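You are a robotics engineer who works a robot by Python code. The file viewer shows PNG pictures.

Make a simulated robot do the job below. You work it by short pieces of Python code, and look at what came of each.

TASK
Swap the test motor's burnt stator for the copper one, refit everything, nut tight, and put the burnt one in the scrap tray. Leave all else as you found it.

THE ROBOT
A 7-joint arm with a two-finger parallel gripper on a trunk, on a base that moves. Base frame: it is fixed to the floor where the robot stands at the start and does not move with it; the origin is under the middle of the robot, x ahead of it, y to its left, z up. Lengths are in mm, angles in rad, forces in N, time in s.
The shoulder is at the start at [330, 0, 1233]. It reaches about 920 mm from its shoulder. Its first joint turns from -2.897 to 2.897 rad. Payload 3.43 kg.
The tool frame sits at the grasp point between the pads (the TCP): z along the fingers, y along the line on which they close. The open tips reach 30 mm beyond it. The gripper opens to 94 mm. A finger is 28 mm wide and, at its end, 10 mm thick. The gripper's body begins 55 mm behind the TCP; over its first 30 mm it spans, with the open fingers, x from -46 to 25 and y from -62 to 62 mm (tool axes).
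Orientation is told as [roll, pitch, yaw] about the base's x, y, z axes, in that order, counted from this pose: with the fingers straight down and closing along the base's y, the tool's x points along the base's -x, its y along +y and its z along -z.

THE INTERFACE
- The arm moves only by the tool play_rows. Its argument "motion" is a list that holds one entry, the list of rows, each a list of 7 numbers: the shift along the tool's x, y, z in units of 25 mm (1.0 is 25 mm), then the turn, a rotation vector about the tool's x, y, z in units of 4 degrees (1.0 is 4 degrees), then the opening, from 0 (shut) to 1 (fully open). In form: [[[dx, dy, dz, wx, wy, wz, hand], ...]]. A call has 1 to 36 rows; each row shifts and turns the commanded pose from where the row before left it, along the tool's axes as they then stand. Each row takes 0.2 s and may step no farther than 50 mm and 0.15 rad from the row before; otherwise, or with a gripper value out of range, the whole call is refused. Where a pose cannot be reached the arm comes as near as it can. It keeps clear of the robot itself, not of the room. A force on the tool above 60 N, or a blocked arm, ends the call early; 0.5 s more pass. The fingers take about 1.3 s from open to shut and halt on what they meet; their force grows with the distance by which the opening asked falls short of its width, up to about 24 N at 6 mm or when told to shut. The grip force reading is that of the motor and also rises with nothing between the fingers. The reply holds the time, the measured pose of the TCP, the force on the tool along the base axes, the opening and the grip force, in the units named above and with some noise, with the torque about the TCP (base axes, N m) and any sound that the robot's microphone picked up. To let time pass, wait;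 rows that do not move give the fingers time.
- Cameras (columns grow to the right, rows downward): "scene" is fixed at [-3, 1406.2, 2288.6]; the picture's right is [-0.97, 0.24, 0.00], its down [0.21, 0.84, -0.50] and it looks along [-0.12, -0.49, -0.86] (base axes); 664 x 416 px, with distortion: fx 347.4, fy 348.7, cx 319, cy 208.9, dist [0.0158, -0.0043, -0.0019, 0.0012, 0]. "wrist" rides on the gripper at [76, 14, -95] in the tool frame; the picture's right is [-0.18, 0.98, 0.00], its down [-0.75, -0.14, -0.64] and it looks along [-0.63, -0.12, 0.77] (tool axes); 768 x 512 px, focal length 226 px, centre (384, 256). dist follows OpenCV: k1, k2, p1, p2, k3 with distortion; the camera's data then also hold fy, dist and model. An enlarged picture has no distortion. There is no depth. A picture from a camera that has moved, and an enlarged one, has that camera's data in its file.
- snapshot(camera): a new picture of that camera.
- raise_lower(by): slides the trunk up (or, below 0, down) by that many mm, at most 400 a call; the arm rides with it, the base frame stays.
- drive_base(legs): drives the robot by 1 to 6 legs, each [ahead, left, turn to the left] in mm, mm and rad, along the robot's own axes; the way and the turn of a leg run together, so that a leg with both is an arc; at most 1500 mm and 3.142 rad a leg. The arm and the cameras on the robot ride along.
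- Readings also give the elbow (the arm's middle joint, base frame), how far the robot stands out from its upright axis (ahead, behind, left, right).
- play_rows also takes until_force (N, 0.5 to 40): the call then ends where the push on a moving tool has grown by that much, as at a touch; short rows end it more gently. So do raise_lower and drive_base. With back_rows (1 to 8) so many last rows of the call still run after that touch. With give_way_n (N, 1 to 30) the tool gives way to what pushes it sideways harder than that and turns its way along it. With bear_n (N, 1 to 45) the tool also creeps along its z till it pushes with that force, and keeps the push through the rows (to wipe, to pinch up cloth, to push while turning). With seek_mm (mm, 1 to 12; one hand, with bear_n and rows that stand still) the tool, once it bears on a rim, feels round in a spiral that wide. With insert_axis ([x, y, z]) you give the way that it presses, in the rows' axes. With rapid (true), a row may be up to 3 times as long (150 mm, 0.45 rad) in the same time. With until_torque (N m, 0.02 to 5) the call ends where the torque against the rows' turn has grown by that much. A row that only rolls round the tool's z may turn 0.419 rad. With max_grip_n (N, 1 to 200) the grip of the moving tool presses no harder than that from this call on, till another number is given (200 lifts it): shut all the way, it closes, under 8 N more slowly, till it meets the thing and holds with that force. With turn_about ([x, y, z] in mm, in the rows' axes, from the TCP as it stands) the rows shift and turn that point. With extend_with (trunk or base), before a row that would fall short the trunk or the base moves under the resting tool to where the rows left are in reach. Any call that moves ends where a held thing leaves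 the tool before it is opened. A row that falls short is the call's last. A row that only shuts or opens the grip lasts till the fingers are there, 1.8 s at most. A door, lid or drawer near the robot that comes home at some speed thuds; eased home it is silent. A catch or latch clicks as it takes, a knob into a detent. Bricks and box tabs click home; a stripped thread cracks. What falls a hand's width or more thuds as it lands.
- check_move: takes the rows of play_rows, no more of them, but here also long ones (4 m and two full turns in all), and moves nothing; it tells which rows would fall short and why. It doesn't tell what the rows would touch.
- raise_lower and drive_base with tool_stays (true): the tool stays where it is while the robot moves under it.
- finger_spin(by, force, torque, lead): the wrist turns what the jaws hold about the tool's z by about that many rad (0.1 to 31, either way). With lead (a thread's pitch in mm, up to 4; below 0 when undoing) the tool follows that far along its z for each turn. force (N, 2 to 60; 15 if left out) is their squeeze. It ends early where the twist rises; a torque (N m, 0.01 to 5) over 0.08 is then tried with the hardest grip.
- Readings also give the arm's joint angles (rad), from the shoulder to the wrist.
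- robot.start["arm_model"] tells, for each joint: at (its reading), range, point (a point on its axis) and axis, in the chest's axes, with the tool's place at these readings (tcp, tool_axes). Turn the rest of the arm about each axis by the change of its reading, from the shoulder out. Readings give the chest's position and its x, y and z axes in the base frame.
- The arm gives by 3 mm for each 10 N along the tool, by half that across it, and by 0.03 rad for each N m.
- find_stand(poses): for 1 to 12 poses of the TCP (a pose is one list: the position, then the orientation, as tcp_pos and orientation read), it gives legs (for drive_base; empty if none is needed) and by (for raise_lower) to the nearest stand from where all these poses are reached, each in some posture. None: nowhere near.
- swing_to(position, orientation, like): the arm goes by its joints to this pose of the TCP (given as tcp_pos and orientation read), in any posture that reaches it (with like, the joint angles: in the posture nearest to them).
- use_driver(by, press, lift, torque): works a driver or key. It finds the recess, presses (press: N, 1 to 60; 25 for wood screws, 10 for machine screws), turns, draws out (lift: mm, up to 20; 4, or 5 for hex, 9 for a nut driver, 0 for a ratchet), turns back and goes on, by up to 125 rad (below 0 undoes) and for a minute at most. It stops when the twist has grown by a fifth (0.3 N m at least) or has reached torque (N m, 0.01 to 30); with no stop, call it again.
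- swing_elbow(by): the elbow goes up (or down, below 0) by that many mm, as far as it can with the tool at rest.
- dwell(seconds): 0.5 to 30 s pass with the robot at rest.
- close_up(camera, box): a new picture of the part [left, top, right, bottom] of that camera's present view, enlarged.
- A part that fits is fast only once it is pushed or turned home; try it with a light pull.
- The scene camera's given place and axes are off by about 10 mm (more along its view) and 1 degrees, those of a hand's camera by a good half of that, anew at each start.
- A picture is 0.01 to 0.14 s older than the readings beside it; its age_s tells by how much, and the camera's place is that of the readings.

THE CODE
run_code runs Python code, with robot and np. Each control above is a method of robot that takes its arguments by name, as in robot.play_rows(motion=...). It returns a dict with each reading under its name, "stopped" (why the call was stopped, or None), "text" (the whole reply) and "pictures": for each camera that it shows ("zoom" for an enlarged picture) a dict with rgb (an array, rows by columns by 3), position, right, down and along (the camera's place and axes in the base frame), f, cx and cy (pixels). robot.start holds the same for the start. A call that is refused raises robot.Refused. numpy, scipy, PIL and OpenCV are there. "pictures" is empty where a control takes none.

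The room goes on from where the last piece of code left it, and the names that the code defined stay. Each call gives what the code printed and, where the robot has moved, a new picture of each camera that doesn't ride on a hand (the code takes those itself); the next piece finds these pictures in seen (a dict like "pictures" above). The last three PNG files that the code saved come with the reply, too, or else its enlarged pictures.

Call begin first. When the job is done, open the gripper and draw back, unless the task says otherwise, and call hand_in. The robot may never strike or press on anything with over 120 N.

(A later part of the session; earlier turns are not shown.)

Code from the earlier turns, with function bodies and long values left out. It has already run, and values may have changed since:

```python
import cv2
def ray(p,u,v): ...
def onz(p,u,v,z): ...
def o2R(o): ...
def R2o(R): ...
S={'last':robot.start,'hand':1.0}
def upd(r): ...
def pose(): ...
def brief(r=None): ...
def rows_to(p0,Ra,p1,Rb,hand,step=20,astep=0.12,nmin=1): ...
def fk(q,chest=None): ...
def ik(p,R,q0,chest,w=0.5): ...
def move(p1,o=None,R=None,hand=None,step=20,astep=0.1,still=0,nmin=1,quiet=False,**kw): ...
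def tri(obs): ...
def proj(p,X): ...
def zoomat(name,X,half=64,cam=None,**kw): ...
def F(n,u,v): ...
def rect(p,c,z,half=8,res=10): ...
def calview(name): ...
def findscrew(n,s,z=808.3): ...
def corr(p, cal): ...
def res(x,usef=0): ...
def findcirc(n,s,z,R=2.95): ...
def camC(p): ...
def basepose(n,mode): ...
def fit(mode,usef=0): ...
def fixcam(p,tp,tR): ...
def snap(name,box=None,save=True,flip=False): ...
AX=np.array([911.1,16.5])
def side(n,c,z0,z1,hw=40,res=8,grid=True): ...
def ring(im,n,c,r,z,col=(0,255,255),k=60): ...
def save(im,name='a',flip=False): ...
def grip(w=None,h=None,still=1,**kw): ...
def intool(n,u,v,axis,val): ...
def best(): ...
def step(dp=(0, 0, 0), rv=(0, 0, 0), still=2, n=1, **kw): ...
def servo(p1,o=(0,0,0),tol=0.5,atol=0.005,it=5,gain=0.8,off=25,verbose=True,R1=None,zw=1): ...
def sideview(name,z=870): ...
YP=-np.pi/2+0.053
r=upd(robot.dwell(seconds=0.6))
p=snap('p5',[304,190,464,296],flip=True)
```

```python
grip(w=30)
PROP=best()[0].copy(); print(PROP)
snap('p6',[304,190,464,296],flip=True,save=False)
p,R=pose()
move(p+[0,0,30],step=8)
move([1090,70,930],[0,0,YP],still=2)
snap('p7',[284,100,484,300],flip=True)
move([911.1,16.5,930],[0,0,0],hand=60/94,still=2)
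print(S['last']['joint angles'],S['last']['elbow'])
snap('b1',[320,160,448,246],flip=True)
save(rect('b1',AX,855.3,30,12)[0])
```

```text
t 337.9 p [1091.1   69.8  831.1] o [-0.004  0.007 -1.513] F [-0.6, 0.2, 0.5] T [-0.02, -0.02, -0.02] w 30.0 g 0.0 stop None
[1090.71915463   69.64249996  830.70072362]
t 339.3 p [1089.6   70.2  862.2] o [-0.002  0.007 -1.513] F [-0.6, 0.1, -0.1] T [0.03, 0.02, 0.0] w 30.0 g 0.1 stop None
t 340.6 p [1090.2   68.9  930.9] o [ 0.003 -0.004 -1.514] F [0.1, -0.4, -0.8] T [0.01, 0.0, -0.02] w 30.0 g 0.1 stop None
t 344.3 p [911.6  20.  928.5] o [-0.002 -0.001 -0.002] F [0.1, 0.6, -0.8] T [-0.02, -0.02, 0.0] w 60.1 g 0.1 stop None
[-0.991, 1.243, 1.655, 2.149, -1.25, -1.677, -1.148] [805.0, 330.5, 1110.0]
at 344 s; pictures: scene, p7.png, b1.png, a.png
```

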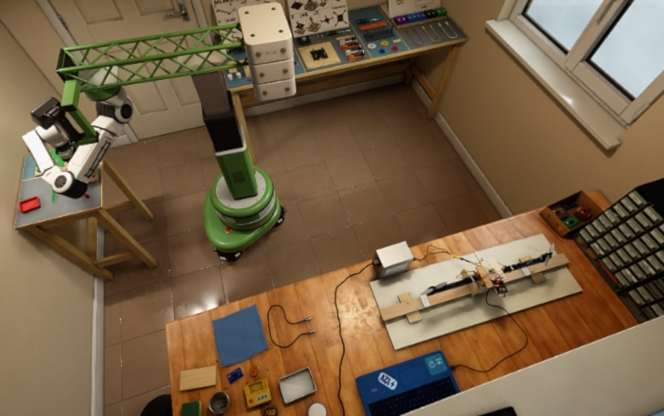

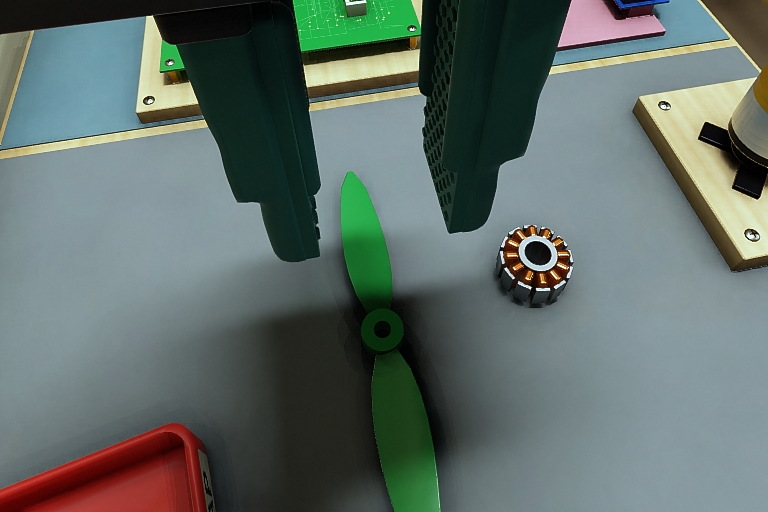

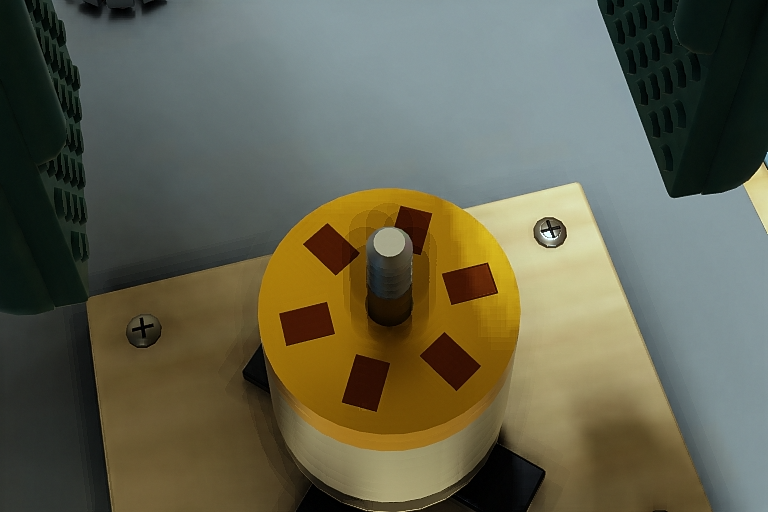

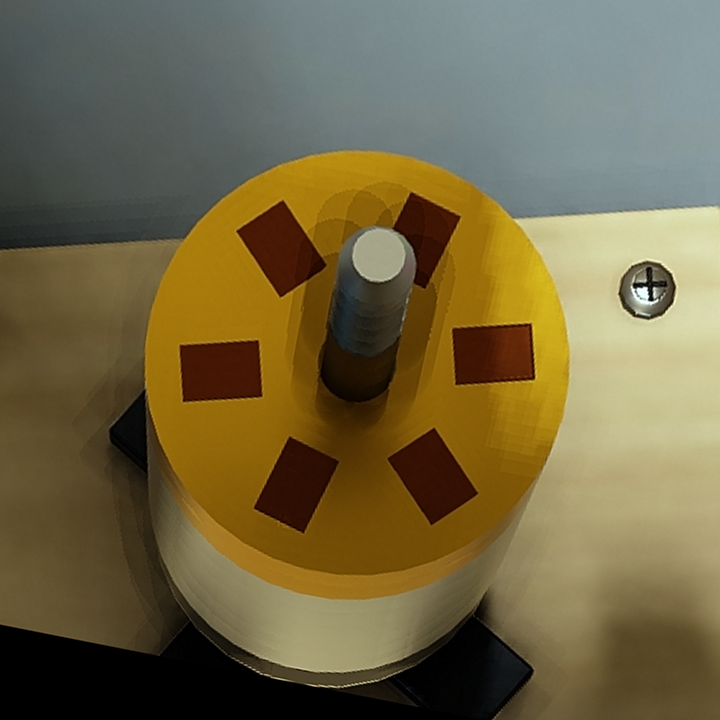

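```python
move([911.1,16.5,880],[0,0,0],step=10,still=1)
servo([911.1,16.5,875],[0,0,0],tol=0.7,atol=0.007,it=3)
p,R=best()
r=step((0,0,866-p[2]),n=5,until_force=3);brief(r)
print(best()[0])
grip(w=42)
grip(h=0,still=2,max_grip_n=200)
p=snap('b2',[304,190,464,296],flip=True);print(p['tcp'],R2o(p['tR']))
for i in range(3):
    r=step((0,0,4),n=4,until_force=15);brief(r)
    if r['stopped']: break
p=snap('b3',[304,190,464,296],flip=True);print(p['tcp'],R2o(p['tR']))
```

```text
t 345.8 p [909.7  15.4 880.3] o [-0.003 -0.002 -0.008] F [-0.4, 0.7, 0.1] T [0.01, 0.04, 0.02] w 60.1 g 0.0 stop None
  servo 0 [ 1.52  0.95 -5.46] [0.0018 0.0018 0.0074]
  servo 1 [ 0.1   0.75 -0.5 ] [-0.0081 -0.0052 -0.0022]
  servo 2 [-1.09 -0.26  0.87] [ 0.003   0.0002 -0.0023]
  servo 3 [ 1.45  0.52 -2.64] [ 0.0019  0.001  -0.0037]
t 349.5 p [912.5  17.6 864.9] o [-0.001  0.     0.004] F [-0.1, 0.6, -0.2] T [0.01, 0.01, -0.01] w 60.1 g 0.0 stop None
[911.28329574  17.61769718 865.45308444]
t 350.9 p [912.   17.2 864.8] o [-0.003  0.001  0.004] F [0.1, -0.1, 0.0] T [0.03, -0.01, -0.02] w 41.2 g 0.0 stop None
t 352.1 p [912.2  17.2 865.2] o [-0.003  0.001  0.004] F [-0.5, 0.4, 0.6] T [0.03, 0.03, 0.01] w 34.8 g 23.6 stop None
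[911.02037571  17.21090288 865.75299705] [-0.0022013   0.00116263  0.00387669]
t 353.5 p [909.6  17.1 868.7] o [-0.003  0.001  0.004] F [-0.2, 0.3, -0.3] T [0.0, 0.01, 0.0] w 34.8 g 24.2 stop None
t 354.9 p [910.4  17.7 874.1] o [-0.003  0.001  0.004] F [0.2, 0.0, 0.6] T [0.0, 0.02, 0.01] w 34.8 g 24.2 stop None
t 356.3 p [911.   17.8 875.6] o [-0.003  0.001  0.004] F [-0.5, 0.0, -1.0] T [-0.01, -0.02, 0.0] w 34.8 g 23.7 stop None
[911.44006968  16.91750015 876.46599209] [-0.00225098  0.00034673  0.00336609]
at 356 s; pictures: scene, b2.png, b3.png
```

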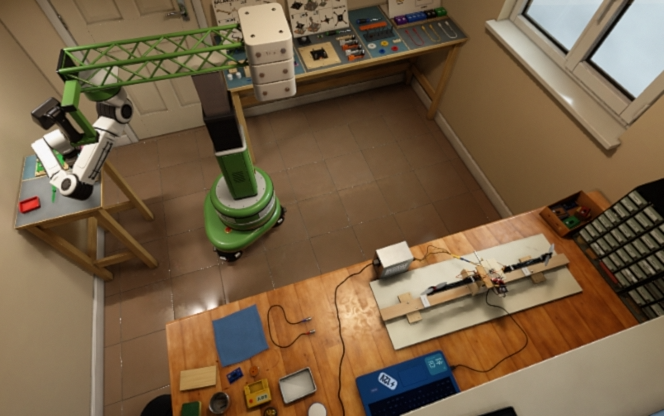

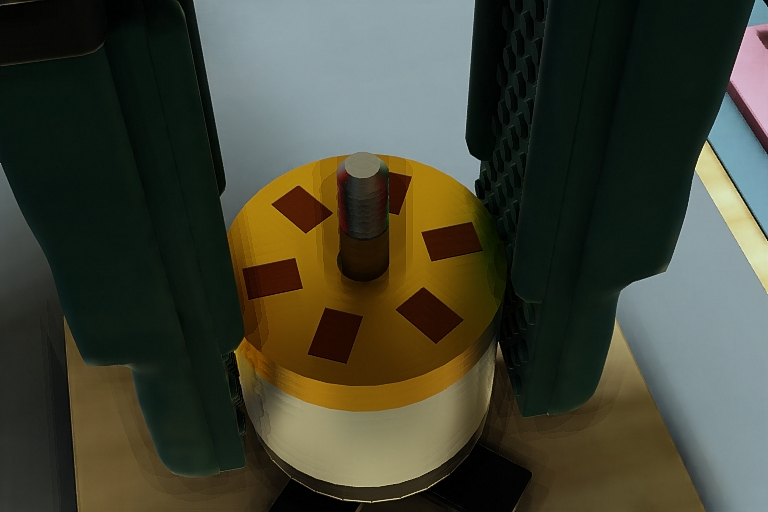

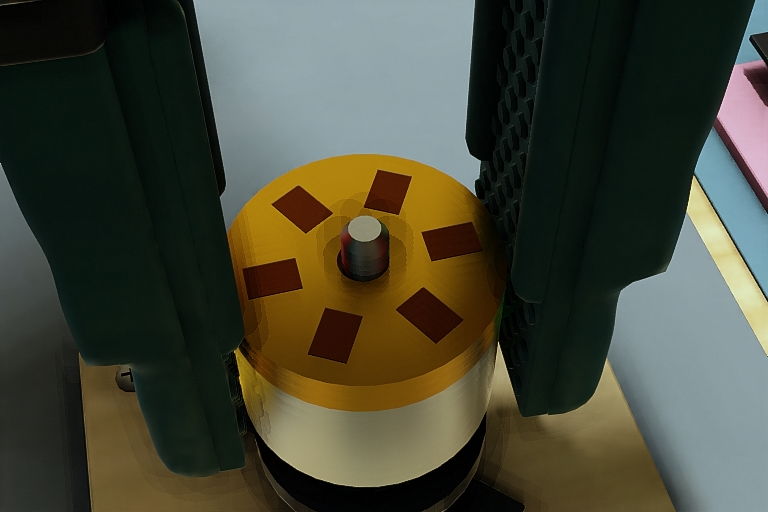

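```python
r=step((0,0,44),n=22,until_force=8);brief(r)
p=snap('b4',[304,170,464,296],flip=True);print(p['tcp'])
snap('b4ref',[304,190,464,296],save=False)
if not r['stopped']:
    move([911,16.5,945],[0,0,0])
    move([960,30,945],[0,0,0],still=2)
    zoomat('b5',[911,16.5,845],half=64,flip=True)
```

```text
t 361.3 p [910.7  17.  919.9] o [-0.003  0.001  0.004] F [1.1, -0.3, -1.1] T [0.0, 0.0, -0.02] w 34.8 g 24.3 stop None
[910.47588881  17.36042834 919.92240046]
t 362.1 p [910.1  15.9 944.5] o [ 0.004 -0.002 -0.007] F [-0.1, -0.2, 0.1] T [0.03, -0.02, -0.01] w 34.8 g 23.5 stop None
t 363.3 p [960.2  30.4 946.9] o [0.005 0.    0.003] F [-0.1, 0.1, -0.9] T [-0.01, -0.01, -0.01] w 34.8 g 23.8 stop None
at 363 s; pictures: scene, b4.png, b5.png
```

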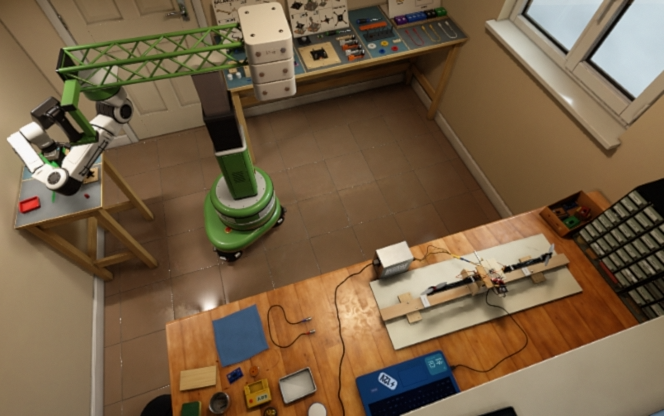

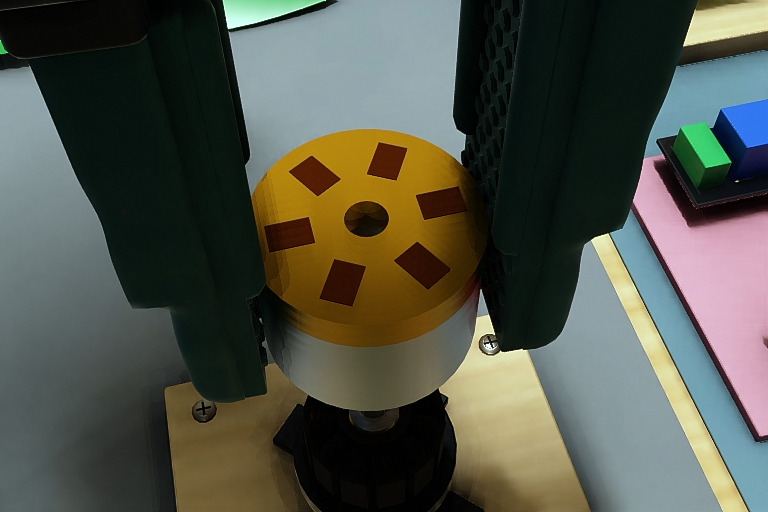

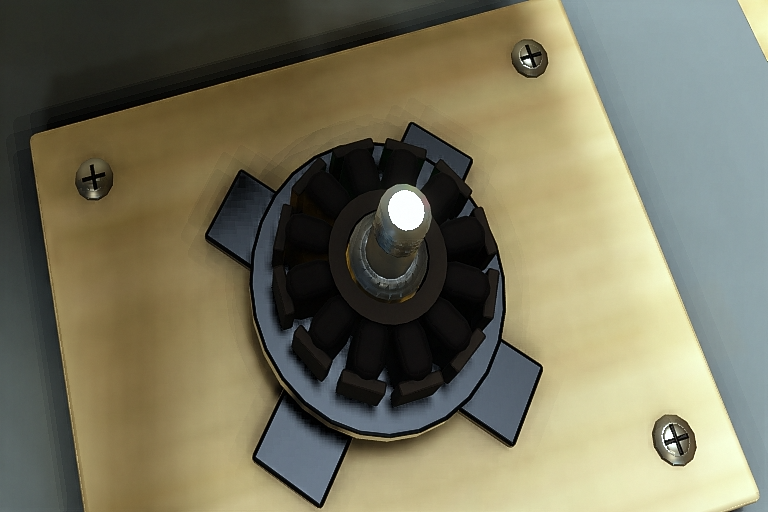

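```python
move([995,155,930],[0,0,0])
move([995,155,848],[0,0,0],step=15,still=1)
servo([995,155,846],tol=1,atol=0.006,it=2)
r=step((0,0,-14),n=14,still=0,until_force=2.5);brief(r)
r=upd(robot.dwell(seconds=0.6));brief(r)
p=snap('b6',[304,190,464,296],flip=True);print(p['tcp'])
```

```text
t 365.1 p [995.4 155.7 929.1] o [-0.005  0.003  0.005] F [0.1, 0.9, -0.6] T [0.0, 0.03, -0.01] w 34.8 g 24.3 stop None
t 366.8 p [994.  152.3 848.1] o [ 0.004 -0.005 -0.005] F [-0.9, 0.5, -1.0] T [0.02, -0.03, -0.02] w 34.8 g 23.9 stop None
  servo 0 [ 1.06  2.59 -1.39] [-0.0039  0.0047  0.0057]
  servo 1 [-0.47 -1.05  0.8 ] [ 0.0056  0.0019 -0.0044]
  servo 2 [-0.43 -0.07 -1.01] [-0.0044 -0.0041  0.0056]
t 371.5 p [994.6 155.  835.7] o [ 0.003  0.003 -0.006] F [0.1, 1.1, 2.7] T [-0.01, 0.01, 0.02] w 34.8 g 24.0 stop stopped in row 14: the force on the tool changed by as much as was asked; the commanded pose now lies on the row's line, as far along as the tool got
t 372.1 p [994.6 155.1 835.7] o [ 0.003  0.003 -0.006] F [-0.2, -0.9, 1.0] T [0.0, -0.03, -0.01] w 34.8 g 24.4 stop None
[994.99909429 155.43620474 835.48546695]
at 372 s; pictures: scene, b6.png
```

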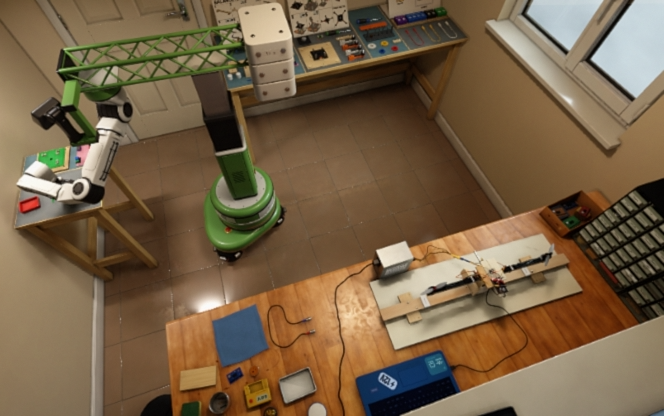

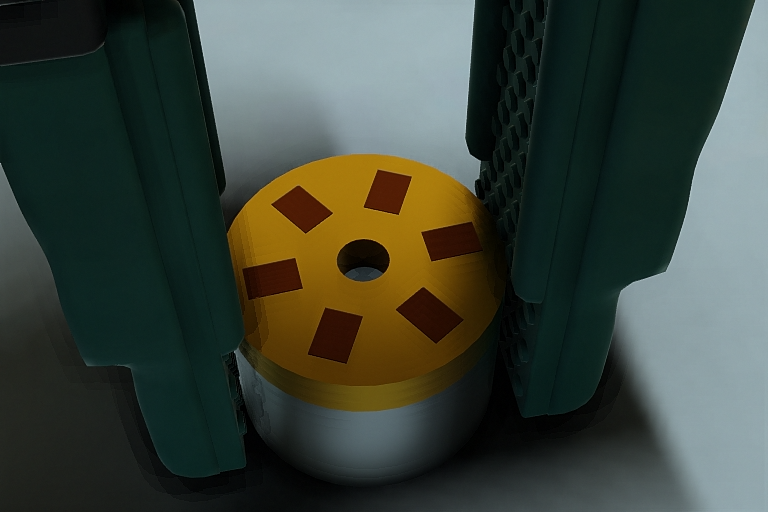

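```python
grip(w=50)
BELL=best()[0].copy(); print(BELL)
snap('b7',[304,190,464,296],flip=True,save=False)
p,R=pose()
move(p+[0,0,45],step=8)
move([960,120,950],[0,0,0])
sideview('s3')
save(side('s3',AX,808,882,30,14))
zoomat('s3b',[1026,50,808],half=40,flip=True)
```

```text
t 373.1 p [994.8 155.2 835.2] o [ 0.003  0.005 -0.006] F [-0.4, -0.8, 0.7] T [-0.03, 0.01, 0.02] w 49.8 g 0.1 stop None
[995.18566206 155.53164429 835.02542342]
t 374.6 p [996.4 154.4 880.8] o [ 0.003  0.003 -0.006] F [-0.7, -0.6, -0.1] T [0.01, -0.01, -0.02] w 49.8 g 0.0 stop None
t 376.0 p [959.  120.5 948.5] o [0.004 0.002 0.003] F [0.1, -0.2, 0.3] T [-0.01, 0.01, -0.02] w 49.8 g 0.0 stop None
t 378.8 p [826.8 114.9 961.2] o [ 0.004 -0.762 -0.904] F [0.3, 0.5, -1.1] T [0.02, 0.03, -0.03] w 93.8 g 0.0 stop None
t 380.3 p [823.7 115.3 869.5] o [-0.002 -0.743 -0.899] F [-0.3, 1.0, -0.5] T [0.02, 0.02, 0.01] w 93.8 g 0.0 stop None
at 380 s; pictures: scene, a.png, s3b.png
```

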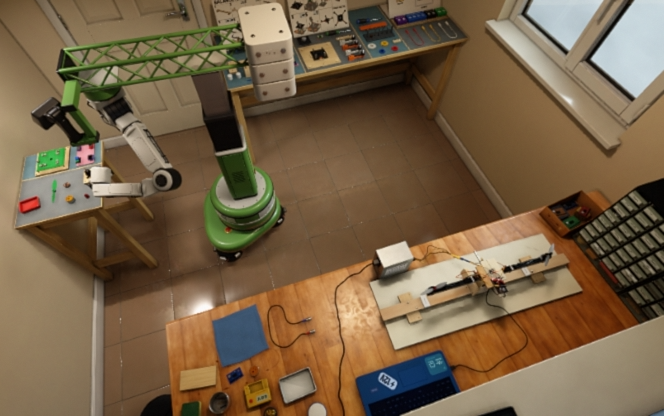

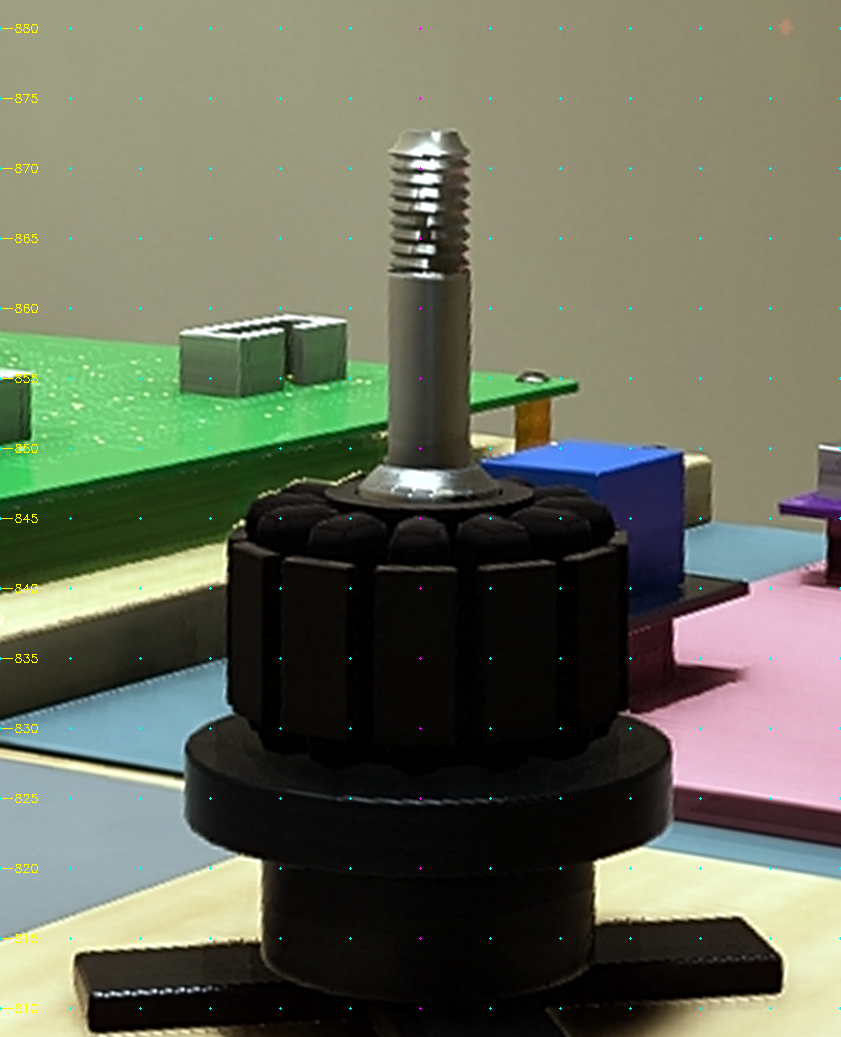

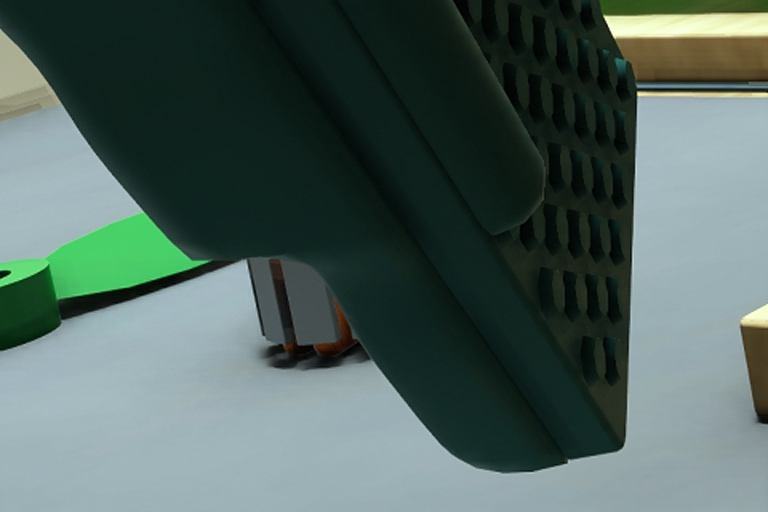

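```python
move([825,115,960],[0,-0.75,-0.9])
move([960,16.5,925],[0,0,0],step=30,hand=50/94,still=2)
zoomat('t1',[911,16.5,843],half=48,save=False)
move([1075,50,900],[0,0,0],still=2)
zoomat('t2',[1026,50,815],half=48,save=False)
def gam(im,g=0.55): return (255*(im/255.)**g).astype(np.uint8)
a=gam(rect('t1',AX,844,20,14)[0]); b=rect('t2',[1026,50],818,20,14)[0]
save(np.hstack([a,b]))
```

```text
t 381.8 p [823.5 116.  961.4] o [-0.004 -0.754 -0.9  ] F [-0.4, 0.4, 0.3] T [-0.02, -0.02, 0.0] w 93.8 g 0.2 stop None
t 384.6 p [960.5  16.  923.7] o [0.005 0.004 0.006] F [0.1, -0.7, 0.6] T [0.0, 0.0, -0.01] w 50.0 g 0.0 stop None
t 386.5 p [1074.7   51.5  900.6] o [ 0.002 -0.003 -0.004] F [0.2, 0.0, -0.2] T [0.02, 0.01, 0.0] w 50.0 g 0.0 stop None
at 387 s; pictures: scene, a.png
```

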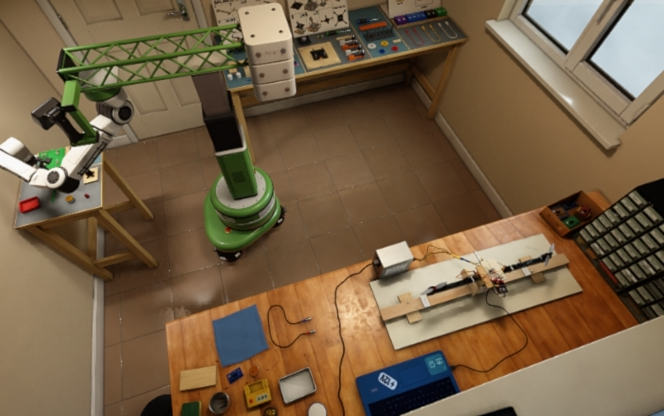

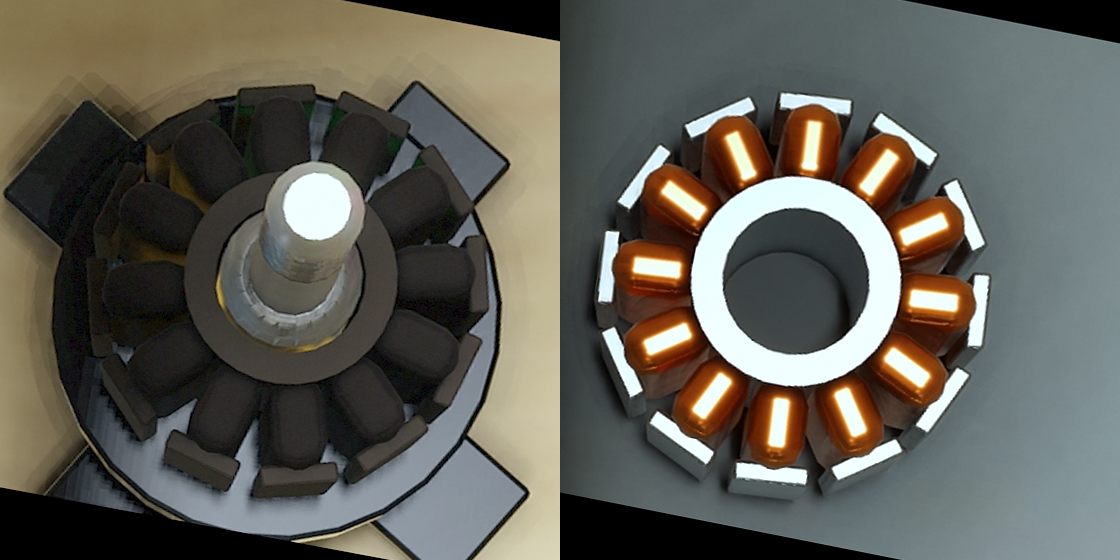

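```python
move([1000,40,930],[0,0,0.05])
move([911.1,16.5,930],[0,0,0.05])
move([911.1,16.5,880],[0,0,0.05],step=10,still=1)
servo([911.1,16.5,872],[0,0,0.05],tol=0.7,atol=0.007,it=3)
p,R=best()
r=step((0,0,862.8-p[2]),n=5,until_force=3);brief(r)
print(best()[0])
grip(w=36)
grip(h=0,still=2,max_grip_n=18)
p=snap('t3',[304,190,464,296],flip=True);print(p['tcp'],R2o(p['tR']))
for i in range(3):
    r=step((0,0,4),n=4,until_force=12);brief(r)
    if r['stopped']: break
p=snap('t4',[304,190,464,296],flip=True);print(p['tcp'],R2o(p['tR']))
```

```text
t 387.9 p [1000.1   39.7  928.1] o [-0.003 -0.006  0.049] F [0.6, 0.1, 0.3] T [-0.02, -0.01, -0.01] w 50.0 g 0.1 stop None
t 389.3 p [911.1  15.8 932.6] o [0.003 0.001 0.048] F [-0.1, 0.2, 0.7] T [0.01, 0.02, 0.02] w 50.0 g 0.0 stop None
t 390.9 p [912.4  14.  878.5] o [-0.005  0.007  0.052] F [0.6, 0.3, -0.1] T [-0.02, -0.01, 0.04] w 50.0 g 0.1 stop None
  servo 0 [-0.27  2.37 -6.82] [ 0.0056 -0.006  -0.0023]
  servo 1 [-0.05 -1.12 -1.46] [ 0.0036 -0.005  -0.0022]
  servo 2 [-0.51  0.52  0.48] [-0.0016  0.0044 -0.0016]
  servo 3 [ 0.71 -0.66 -0.59] [-0.0014  0.0046 -0.0029]
t 395.1 p [911.6  16.3 862.6] o [ 0.001 -0.004  0.052] F [0.6, -0.2, -0.7] T [0.01, 0.02, 0.01] w 50.0 g 0.2 stop None
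[911.04303803  16.70989885 863.06373947]
t 396.3 p [912.1  16.4 862.1] o [0.002 0.003 0.053] F [-0.1, -0.6, 0.2] T [-0.03, -0.03, -0.01] w 35.9 g 0.0 stop None
t 397.7 p [912.2  17.5 862.8] o [0.002 0.003 0.053] F [-0.6, -1.1, 1.4] T [0.0, 0.01, -0.01] w 27.6 g 16.2 stop None
[911.64531094  16.87699972 863.78015536] [0.00298696 0.00394123 0.05410718]
t 399.1 p [912.   15.8 866. ] o [0.002 0.005 0.053] F [-0.7, -0.2, -0.4] T [0.0, 0.0, -0.02] w 27.6 g 15.9 stop None
t 400.5 p [909.9  16.7 870. ] o [0.001 0.001 0.053] F [1.6, -1.2, -0.1] T [-0.03, -0.06, 0.01] w 27.6 g 16.0 stop None
t 402.1 p [910.5  17.  874. ] o [0.001 0.001 0.053] F [1.7, -1.0, -0.8] T [0.0, -0.06, 0.03] w 27.6 g 16.3 stop None
[910.67535274  16.76674596 874.60232092] [0.00136809 0.00153887 0.05329658]
at 402 s; pictures: scene, t3.png, t4.png
```

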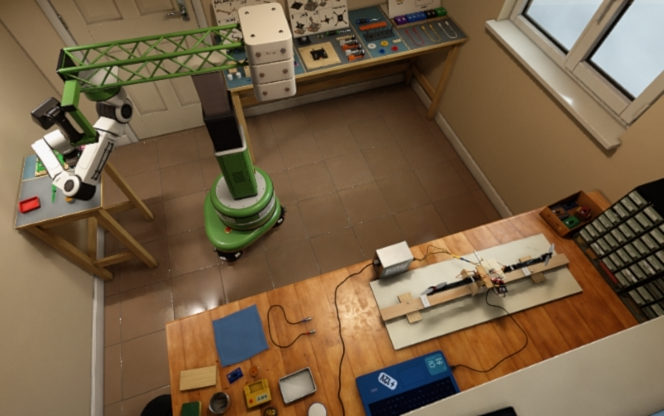

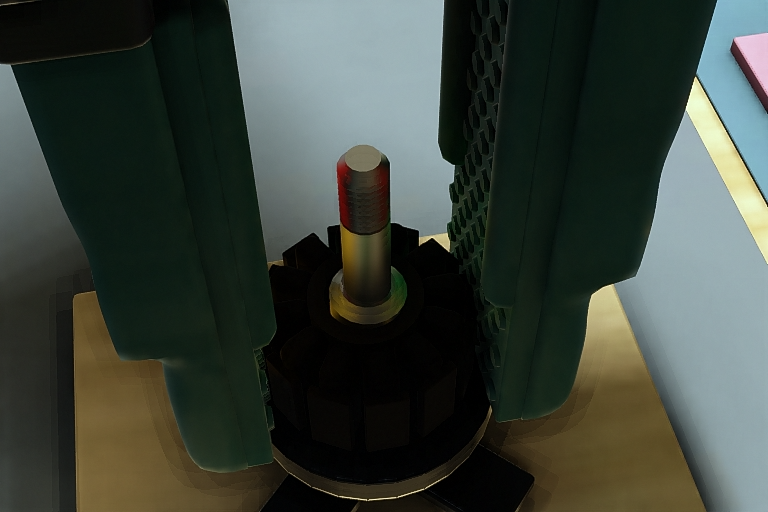

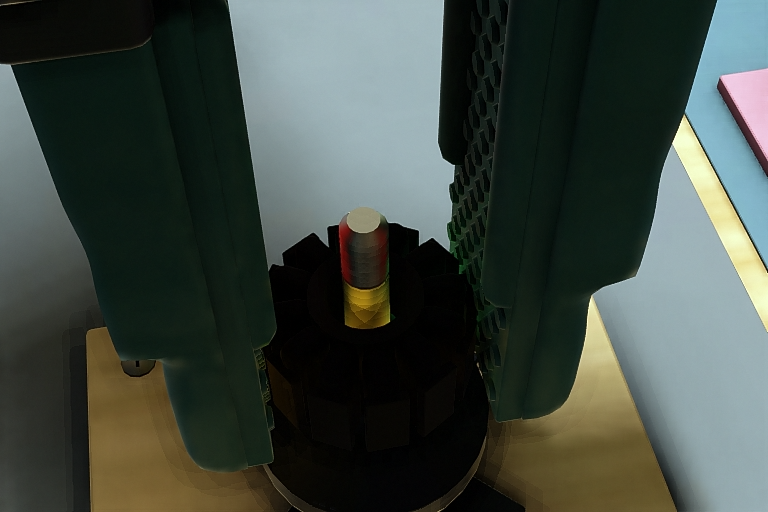

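```python
r=step((0.3,0,44),n=22,until_force=8);brief(r)
if not r['stopped']:
    move([911,16.5,940],[0,0,0.05])
    move([960,30,940],[0,0,0.05],still=2)
    zoomat('t5',[911,16.5,840],half=64,flip=True)
    move([1150,120,930],[0,0,0],still=2)
    print(S['last']['joint angles'],S['last']['elbow'])
    snap('t6',save=False)
    print(robot.check_move(motion=[rows_to(*pose(),[1190,140,835],o2R([0,0,0]),0,20)])['text'])
    move([1190,140,925],[0,0,0],still=2)
    snap('t7',flip=True)
```

```text
t 407.0 p [911.5  16.7 920.1] o [0.002 0.003 0.053] F [-0.5, 0.2, -0.3] T [0.01, 0.02, 0.0] w 27.6 g 16.1 stop None
t 407.7 p [911.6  17.  939. ] o [ 0.002 -0.003  0.044] F [0.9, -0.5, -0.6] T [-0.02, 0.03, 0.01] w 27.6 g 16.2 stop None
t 408.7 p [958.5  28.8 940. ] o [ 0.003 -0.002  0.054] F [0.3, -0.2, -0.1] T [-0.07, 0.02, -0.02] w 27.6 g 15.6 stop None
t 411.4 p [1149.6  120.2  929.2] o [-0.009  0.003 -0.004] F [-0.1, -0.1, 0.1] T [-0.01, -0.03, 0.03] w 27.6 g 16.3 stop None
[-0.778, 1.314, 1.473, 1.222, -1.306, -1.573, -0.428] [863.8, 287.6, 1142.3]
every row is in reach
t 412.8 p [1190.1  141.5  923.6] o [-0.002  0.002 -0.003] F [0.8, 0.2, -0.1] T [0.01, -0.02, 0.0] w 27.6 g 15.7 stop None
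at 413 s; pictures: scene, t5.png, t7.png
```

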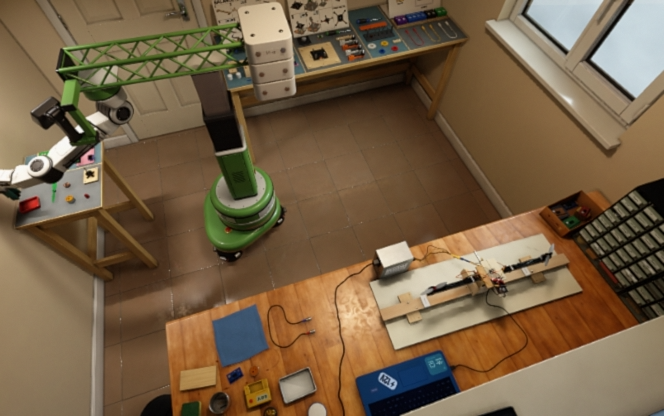

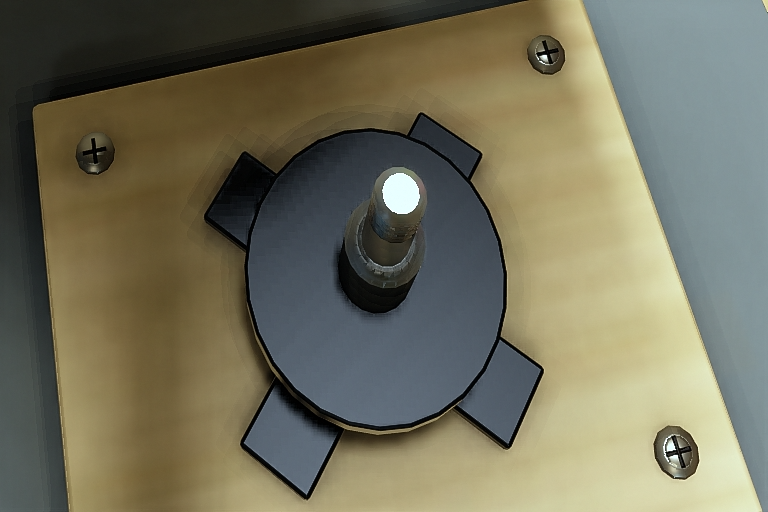

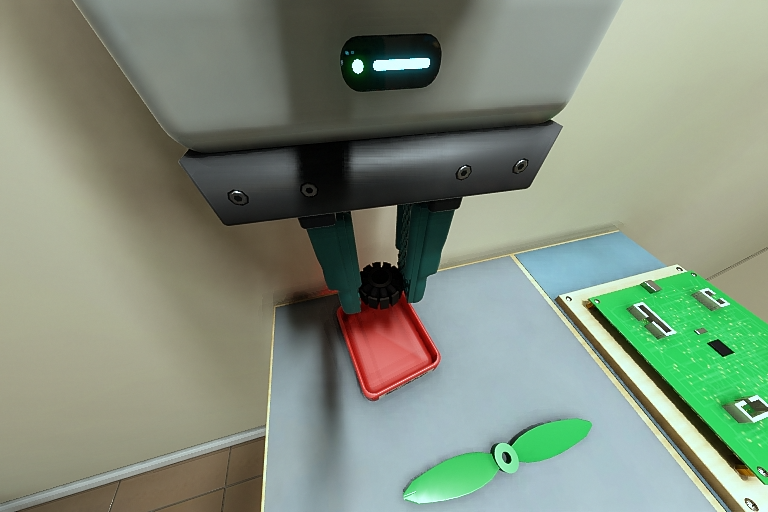

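```python
print(tri([F('t7',369,400),F('p4',283,507)]),tri([F('t7',440,360),F('p4',277,355)]))
def gridim(n,c,z,half,res,stepmm=20):
    im,X,Y=rect(n,c,z,half,res); im=im.copy()
    for x in range(int(c[0]-half)//stepmm*stepmm,int(c[0]+half),stepmm):
        r_=int((X[0,0]-x)*res); cv2.line(im,(0,r_),(im.shape[1],r_),(255,255,0),1); cv2.putText(im,str(x),(0,r_-2),0,0.4,(255,255,0),1)
    for y in range(int(c[1]-half)//stepmm*stepmm,int(c[1]+half),stepmm):
        c_=int((Y[0,0]-y)*res); cv2.line(im,(c_,0),(c_,im.shape[0]),(255,255,0),1); cv2.putText(im,str(y),(c_+2,12),0,0.4,(255,255,0),1)
    return im
zoomat('t8',[1180,140,815],half=100,save=False)
save(np.hstack([gridim('t8',[1185,140],820,70,4),gridim('p4',[1185,140],820,70,4)]))
```

```text
(array([1136.3,  159.7,  843.6]), [0.9, 0.9]) (array([1157. ,   96.9,  818.8]), [0.3, 0.3])
at 413 s; pictures: a.png
```

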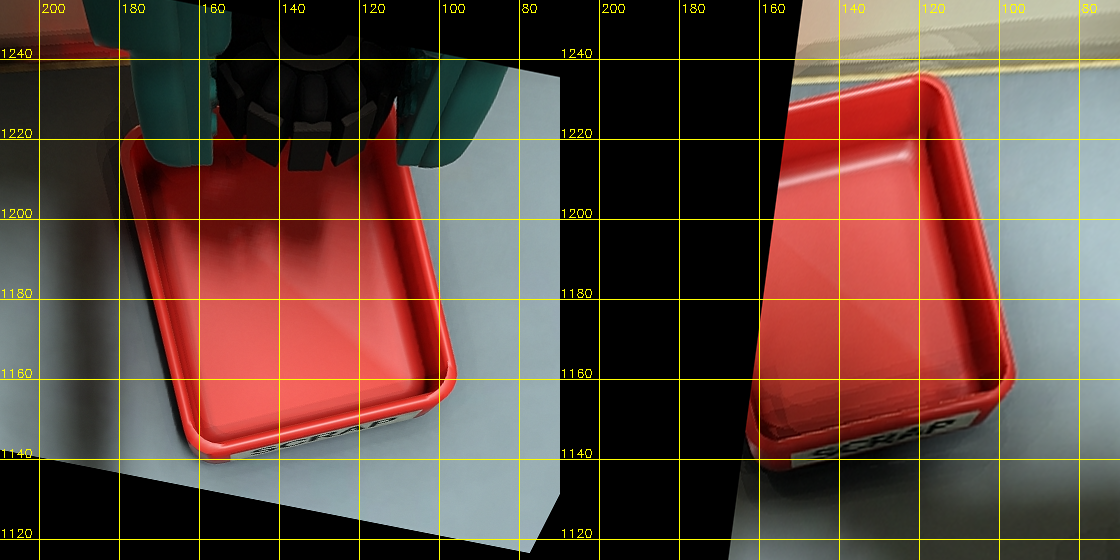

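```python
move([1180,136,875],[0,0,0.227],step=10,still=1)
servo([1180,136,862],[0,0,0.227],tol=1,atol=0.008,it=2)
snap('t9',[284,170,484,304],flip=True)
r=step((0,0,-30),n=20,still=0,until_force=2.5);brief(r)
r=upd(robot.dwell(seconds=0.6));brief(r)
p=snap('t10',[284,170,484,304],flip=True);print(p['tcp'])
```

```text
t 414.2 p [1180.6  135.2  876.3] o [ 0.004 -0.003  0.231] F [-0.4, 0.3, -0.4] T [0.02, 0.01, 0.0] w 27.6 g 15.6 stop None
  servo 0 [ -0.83   1.02 -14.12] [-0.0043  0.0018 -0.0024]
  servo 1 [-0.18  0.08 -2.86] [-0.0041  0.0031 -0.0016]
  servo 2 [ 0.21  0.87 -0.83] [ 0.0068 -0.0003 -0.0021]
t 419.9 p [1180.5  135.5  837.7] o [-0.007  0.     0.229] F [-0.1, 0.1, -0.4] T [0.0, -0.01, 0.04] w 27.6 g 15.4 stop stopped in row 19: the force on the tool changed by as much as was asked; the commanded pose now lies on the row's line, as far along as the tool got
t 420.5 p [1180.6  135.7  837.4] o [-0.005  0.002  0.229] F [0.1, 0.0, -0.3] T [0.0, 0.03, -0.01] w 27.6 g 15.5 stop None
[1180.84341121  135.49665057  837.71916688]
at 420 s; pictures: scene, t9.png, t10.png
```

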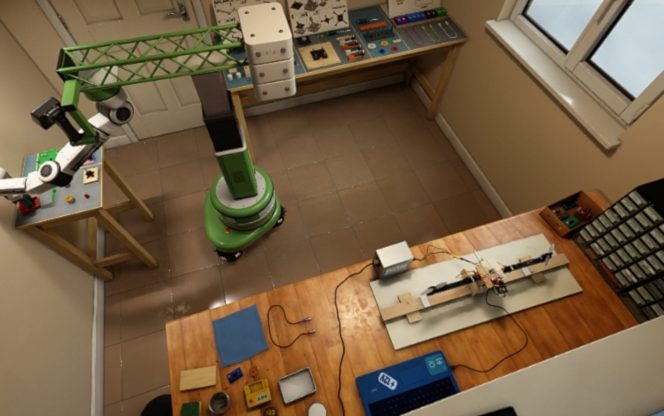

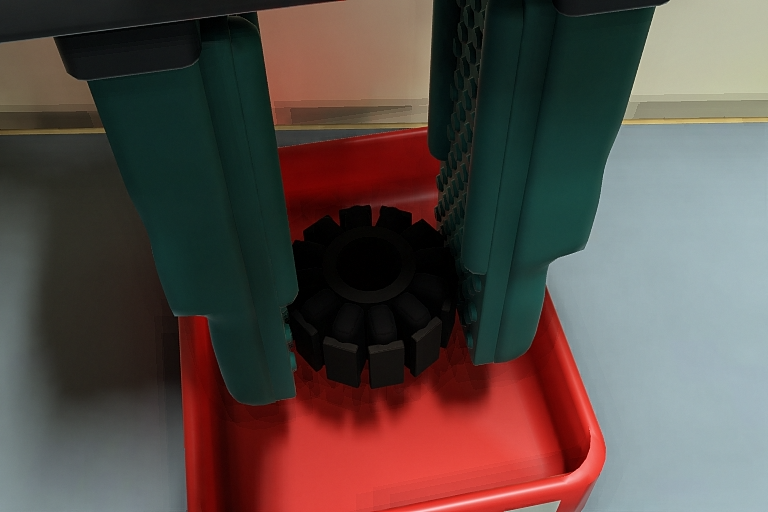

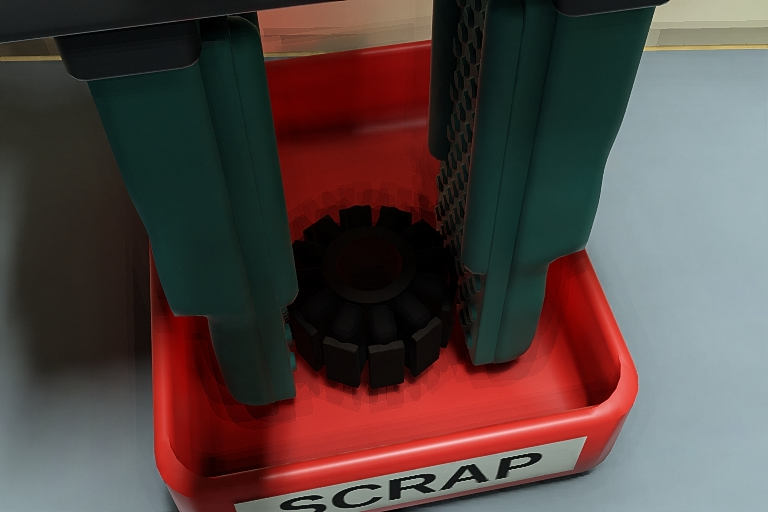

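```python
grip(w=34)
r=step((0,0,35),n=10,still=0,until_force=5);brief(r)
move([1170,135,930],[0,0,0.227],still=2)
zoomat('t11',[1185,138,810],half=80,flip=True)
YC=-0.127
move([1026,53,920],[0,0,YC],hand=44/94)
move([1026,53,865],[0,0,YC],step=15,still=1)
servo([1026,53,860],[0,0,YC],tol=0.7,atol=0.007,it=3)
p=snap('u1',[304,190,464,296],flip=True);print(p['tcp'])
save(rect('u1',[1026,53],818.2,20,14)[0])
```

```text
t 421.4 p [1181.4  136.6  836.9] o [-0.005  0.002  0.229] F [0.1, 0.2, 0.6] T [-0.01, 0.01, -0.01] w 33.8 g 0.1 stop None
t 423.8 p [1180.3  135.9  872.3] o [-0.005  0.     0.229] F [-0.4, 0.1, -0.6] T [0.04, -0.01, 0.01] w 33.8 g 0.0 stop None
t 425.0 p [1170.4  136.1  929.5] o [0.006 0.003 0.23 ] F [0.1, 0.5, 0.5] T [-0.02, 0.0, 0.0] w 33.8 g 0.1 stop None
t 427.1 p [1025.4   52.7  919.7] o [ 0.001 -0.007 -0.123] F [-0.5, -0.4, -1.0] T [0.03, -0.01, 0.0] w 43.6 g 0.0 stop None
t 428.3 p [1026.4   52.2  865.4] o [ 0.002  0.008 -0.133] F [0.1, 0.0, 0.6] T [-0.02, 0.0, 0.01] w 43.6 g 0.0 stop None
  servo 0 [ 0.55  0.83 -5.57] [-0.0027 -0.0072  0.0058]
  servo 1 [ 0.48  0.44 -0.61] [0.0002 0.0029 0.0069]
  servo 2 [-0.37 -1.21 -1.13] [ 0.0014  0.0034 -0.0029]
  servo 3 [-0.5  -0.71  0.99] [ 0.0005  0.0041 -0.0027]
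[1026.39978822   53.72357325  859.01280609]
at 431 s; pictures: scene, t11.png, u1.png, a.png
```

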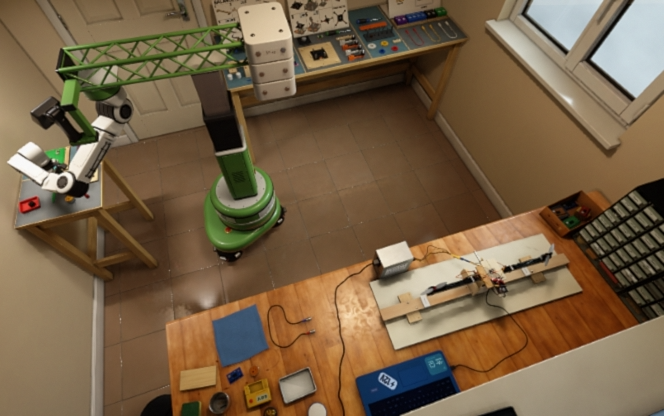

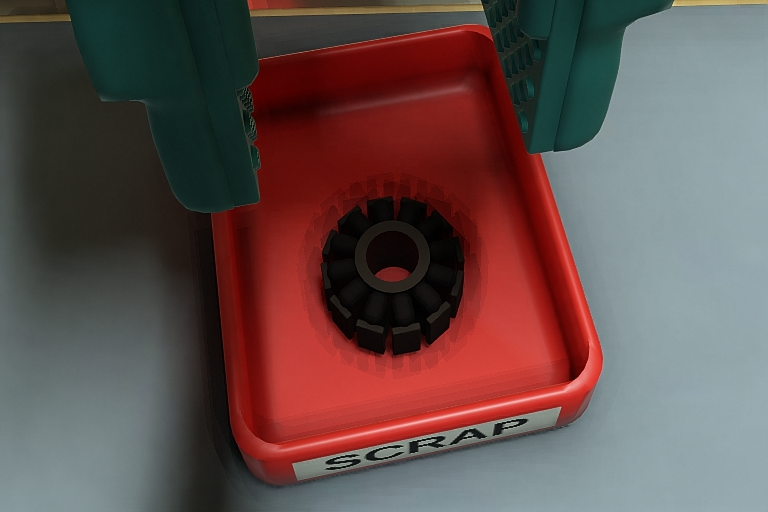

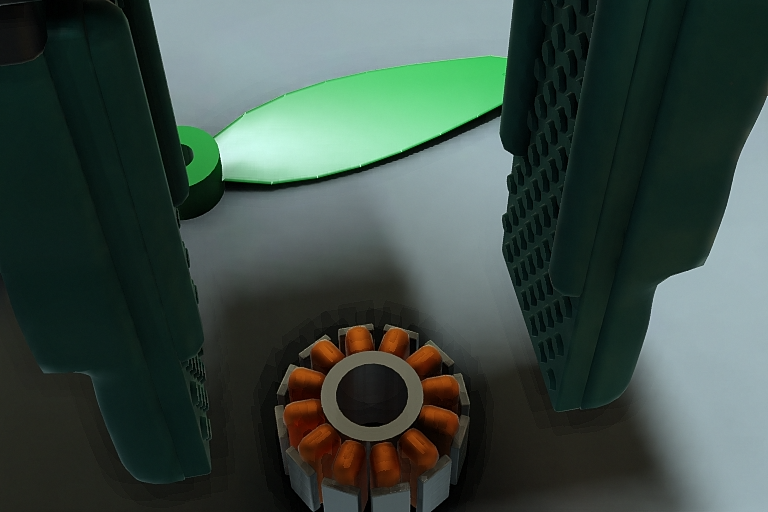

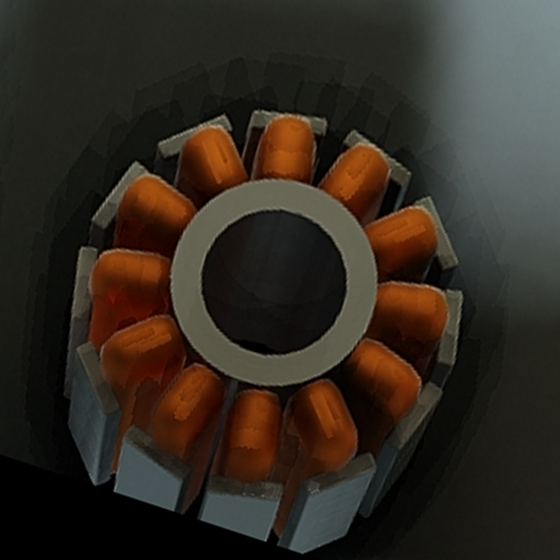

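```python
move([1025.9,53.3,842],[0,0,YC],step=6,still=1)
servo([1025.9,53.3,838],[0,0,YC],tol=0.7,atol=0.005,it=4)
p,R=best()
r=step((0,0,834.6-p[2]),n=3,until_force=3);brief(r)
print(best()[0])
grip(w=36)
grip(h=0,still=2,max_grip_n=18)
p=snap('u2',[304,190,464,296],flip=True);print(p['tcp'],R2o(p['tR']))
r=step((0,0,20),n=5,until_force=8);brief(r)
move([1020,50,930],[0,0,0.05],still=2)
p=snap('u3',[304,190,464,296],flip=True)
```

```text
t 431.6 p [1026.8   51.4  842.7] o [ 0.     0.005 -0.124] F [0.5, 0.0, 0.2] T [0.02, 0.0, 0.03] w 43.6 g 0.1 stop None
  servo 0 [-0.98  2.13 -4.68] [-0.0008 -0.0059 -0.003 ]
  servo 1 [-0.32  0.16 -1.56] [-0.0008 -0.0062  0.0062]
  servo 2 [ 1.37 -0.39  0.27] [ 0.0031  0.0022 -0.0034]
  servo 3 [-0.75  0.58 -0.08] [ 0.0021  0.0025 -0.0029]
  servo 4 [-0.23  0.43  1.01] [-0.0027 -0.0069  0.0059]
t 435.8 p [1027.4   52.6  833.5] o [ 0.002  0.008 -0.133] F [0.9, -0.2, -0.4] T [0.02, 0.02, 0.03] w 43.6 g 0.1 stop None
[1026.92080858   52.87149786  834.3225836 ]
t 436.8 p [1027.    52.2  833.5] o [ 0.002  0.008 -0.133] F [-0.8, -0.2, 0.0] T [0.01, -0.01, -0.05] w 35.9 g 0.0 stop None
t 438.2 p [1026.9   54.3  835.9] o [ 0.002  0.008 -0.133] F [-0.5, -0.1, 2.0] T [0.02, 0.0, 0.0] w 27.5 g 15.4 stop None
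[1026.58721186   53.46044015  835.81199063] [ 0.00108018  0.0076886  -0.13330565]
t 439.8 p [1026.7   53.   855.4] o [ 0.     0.007 -0.135] F [0.0, 0.9, 0.2] T [0.0, -0.01, 0.01] w 27.5 g 16.3 stop None
t 441.1 p [1019.    49.8  928. ] o [-0.003 -0.004  0.051] F [0.0, -0.4, -0.6] T [-0.01, 0.02, -0.02] w 27.5 g 15.5 stop None
at 441 s; pictures: scene, u2.png, u3.png
```

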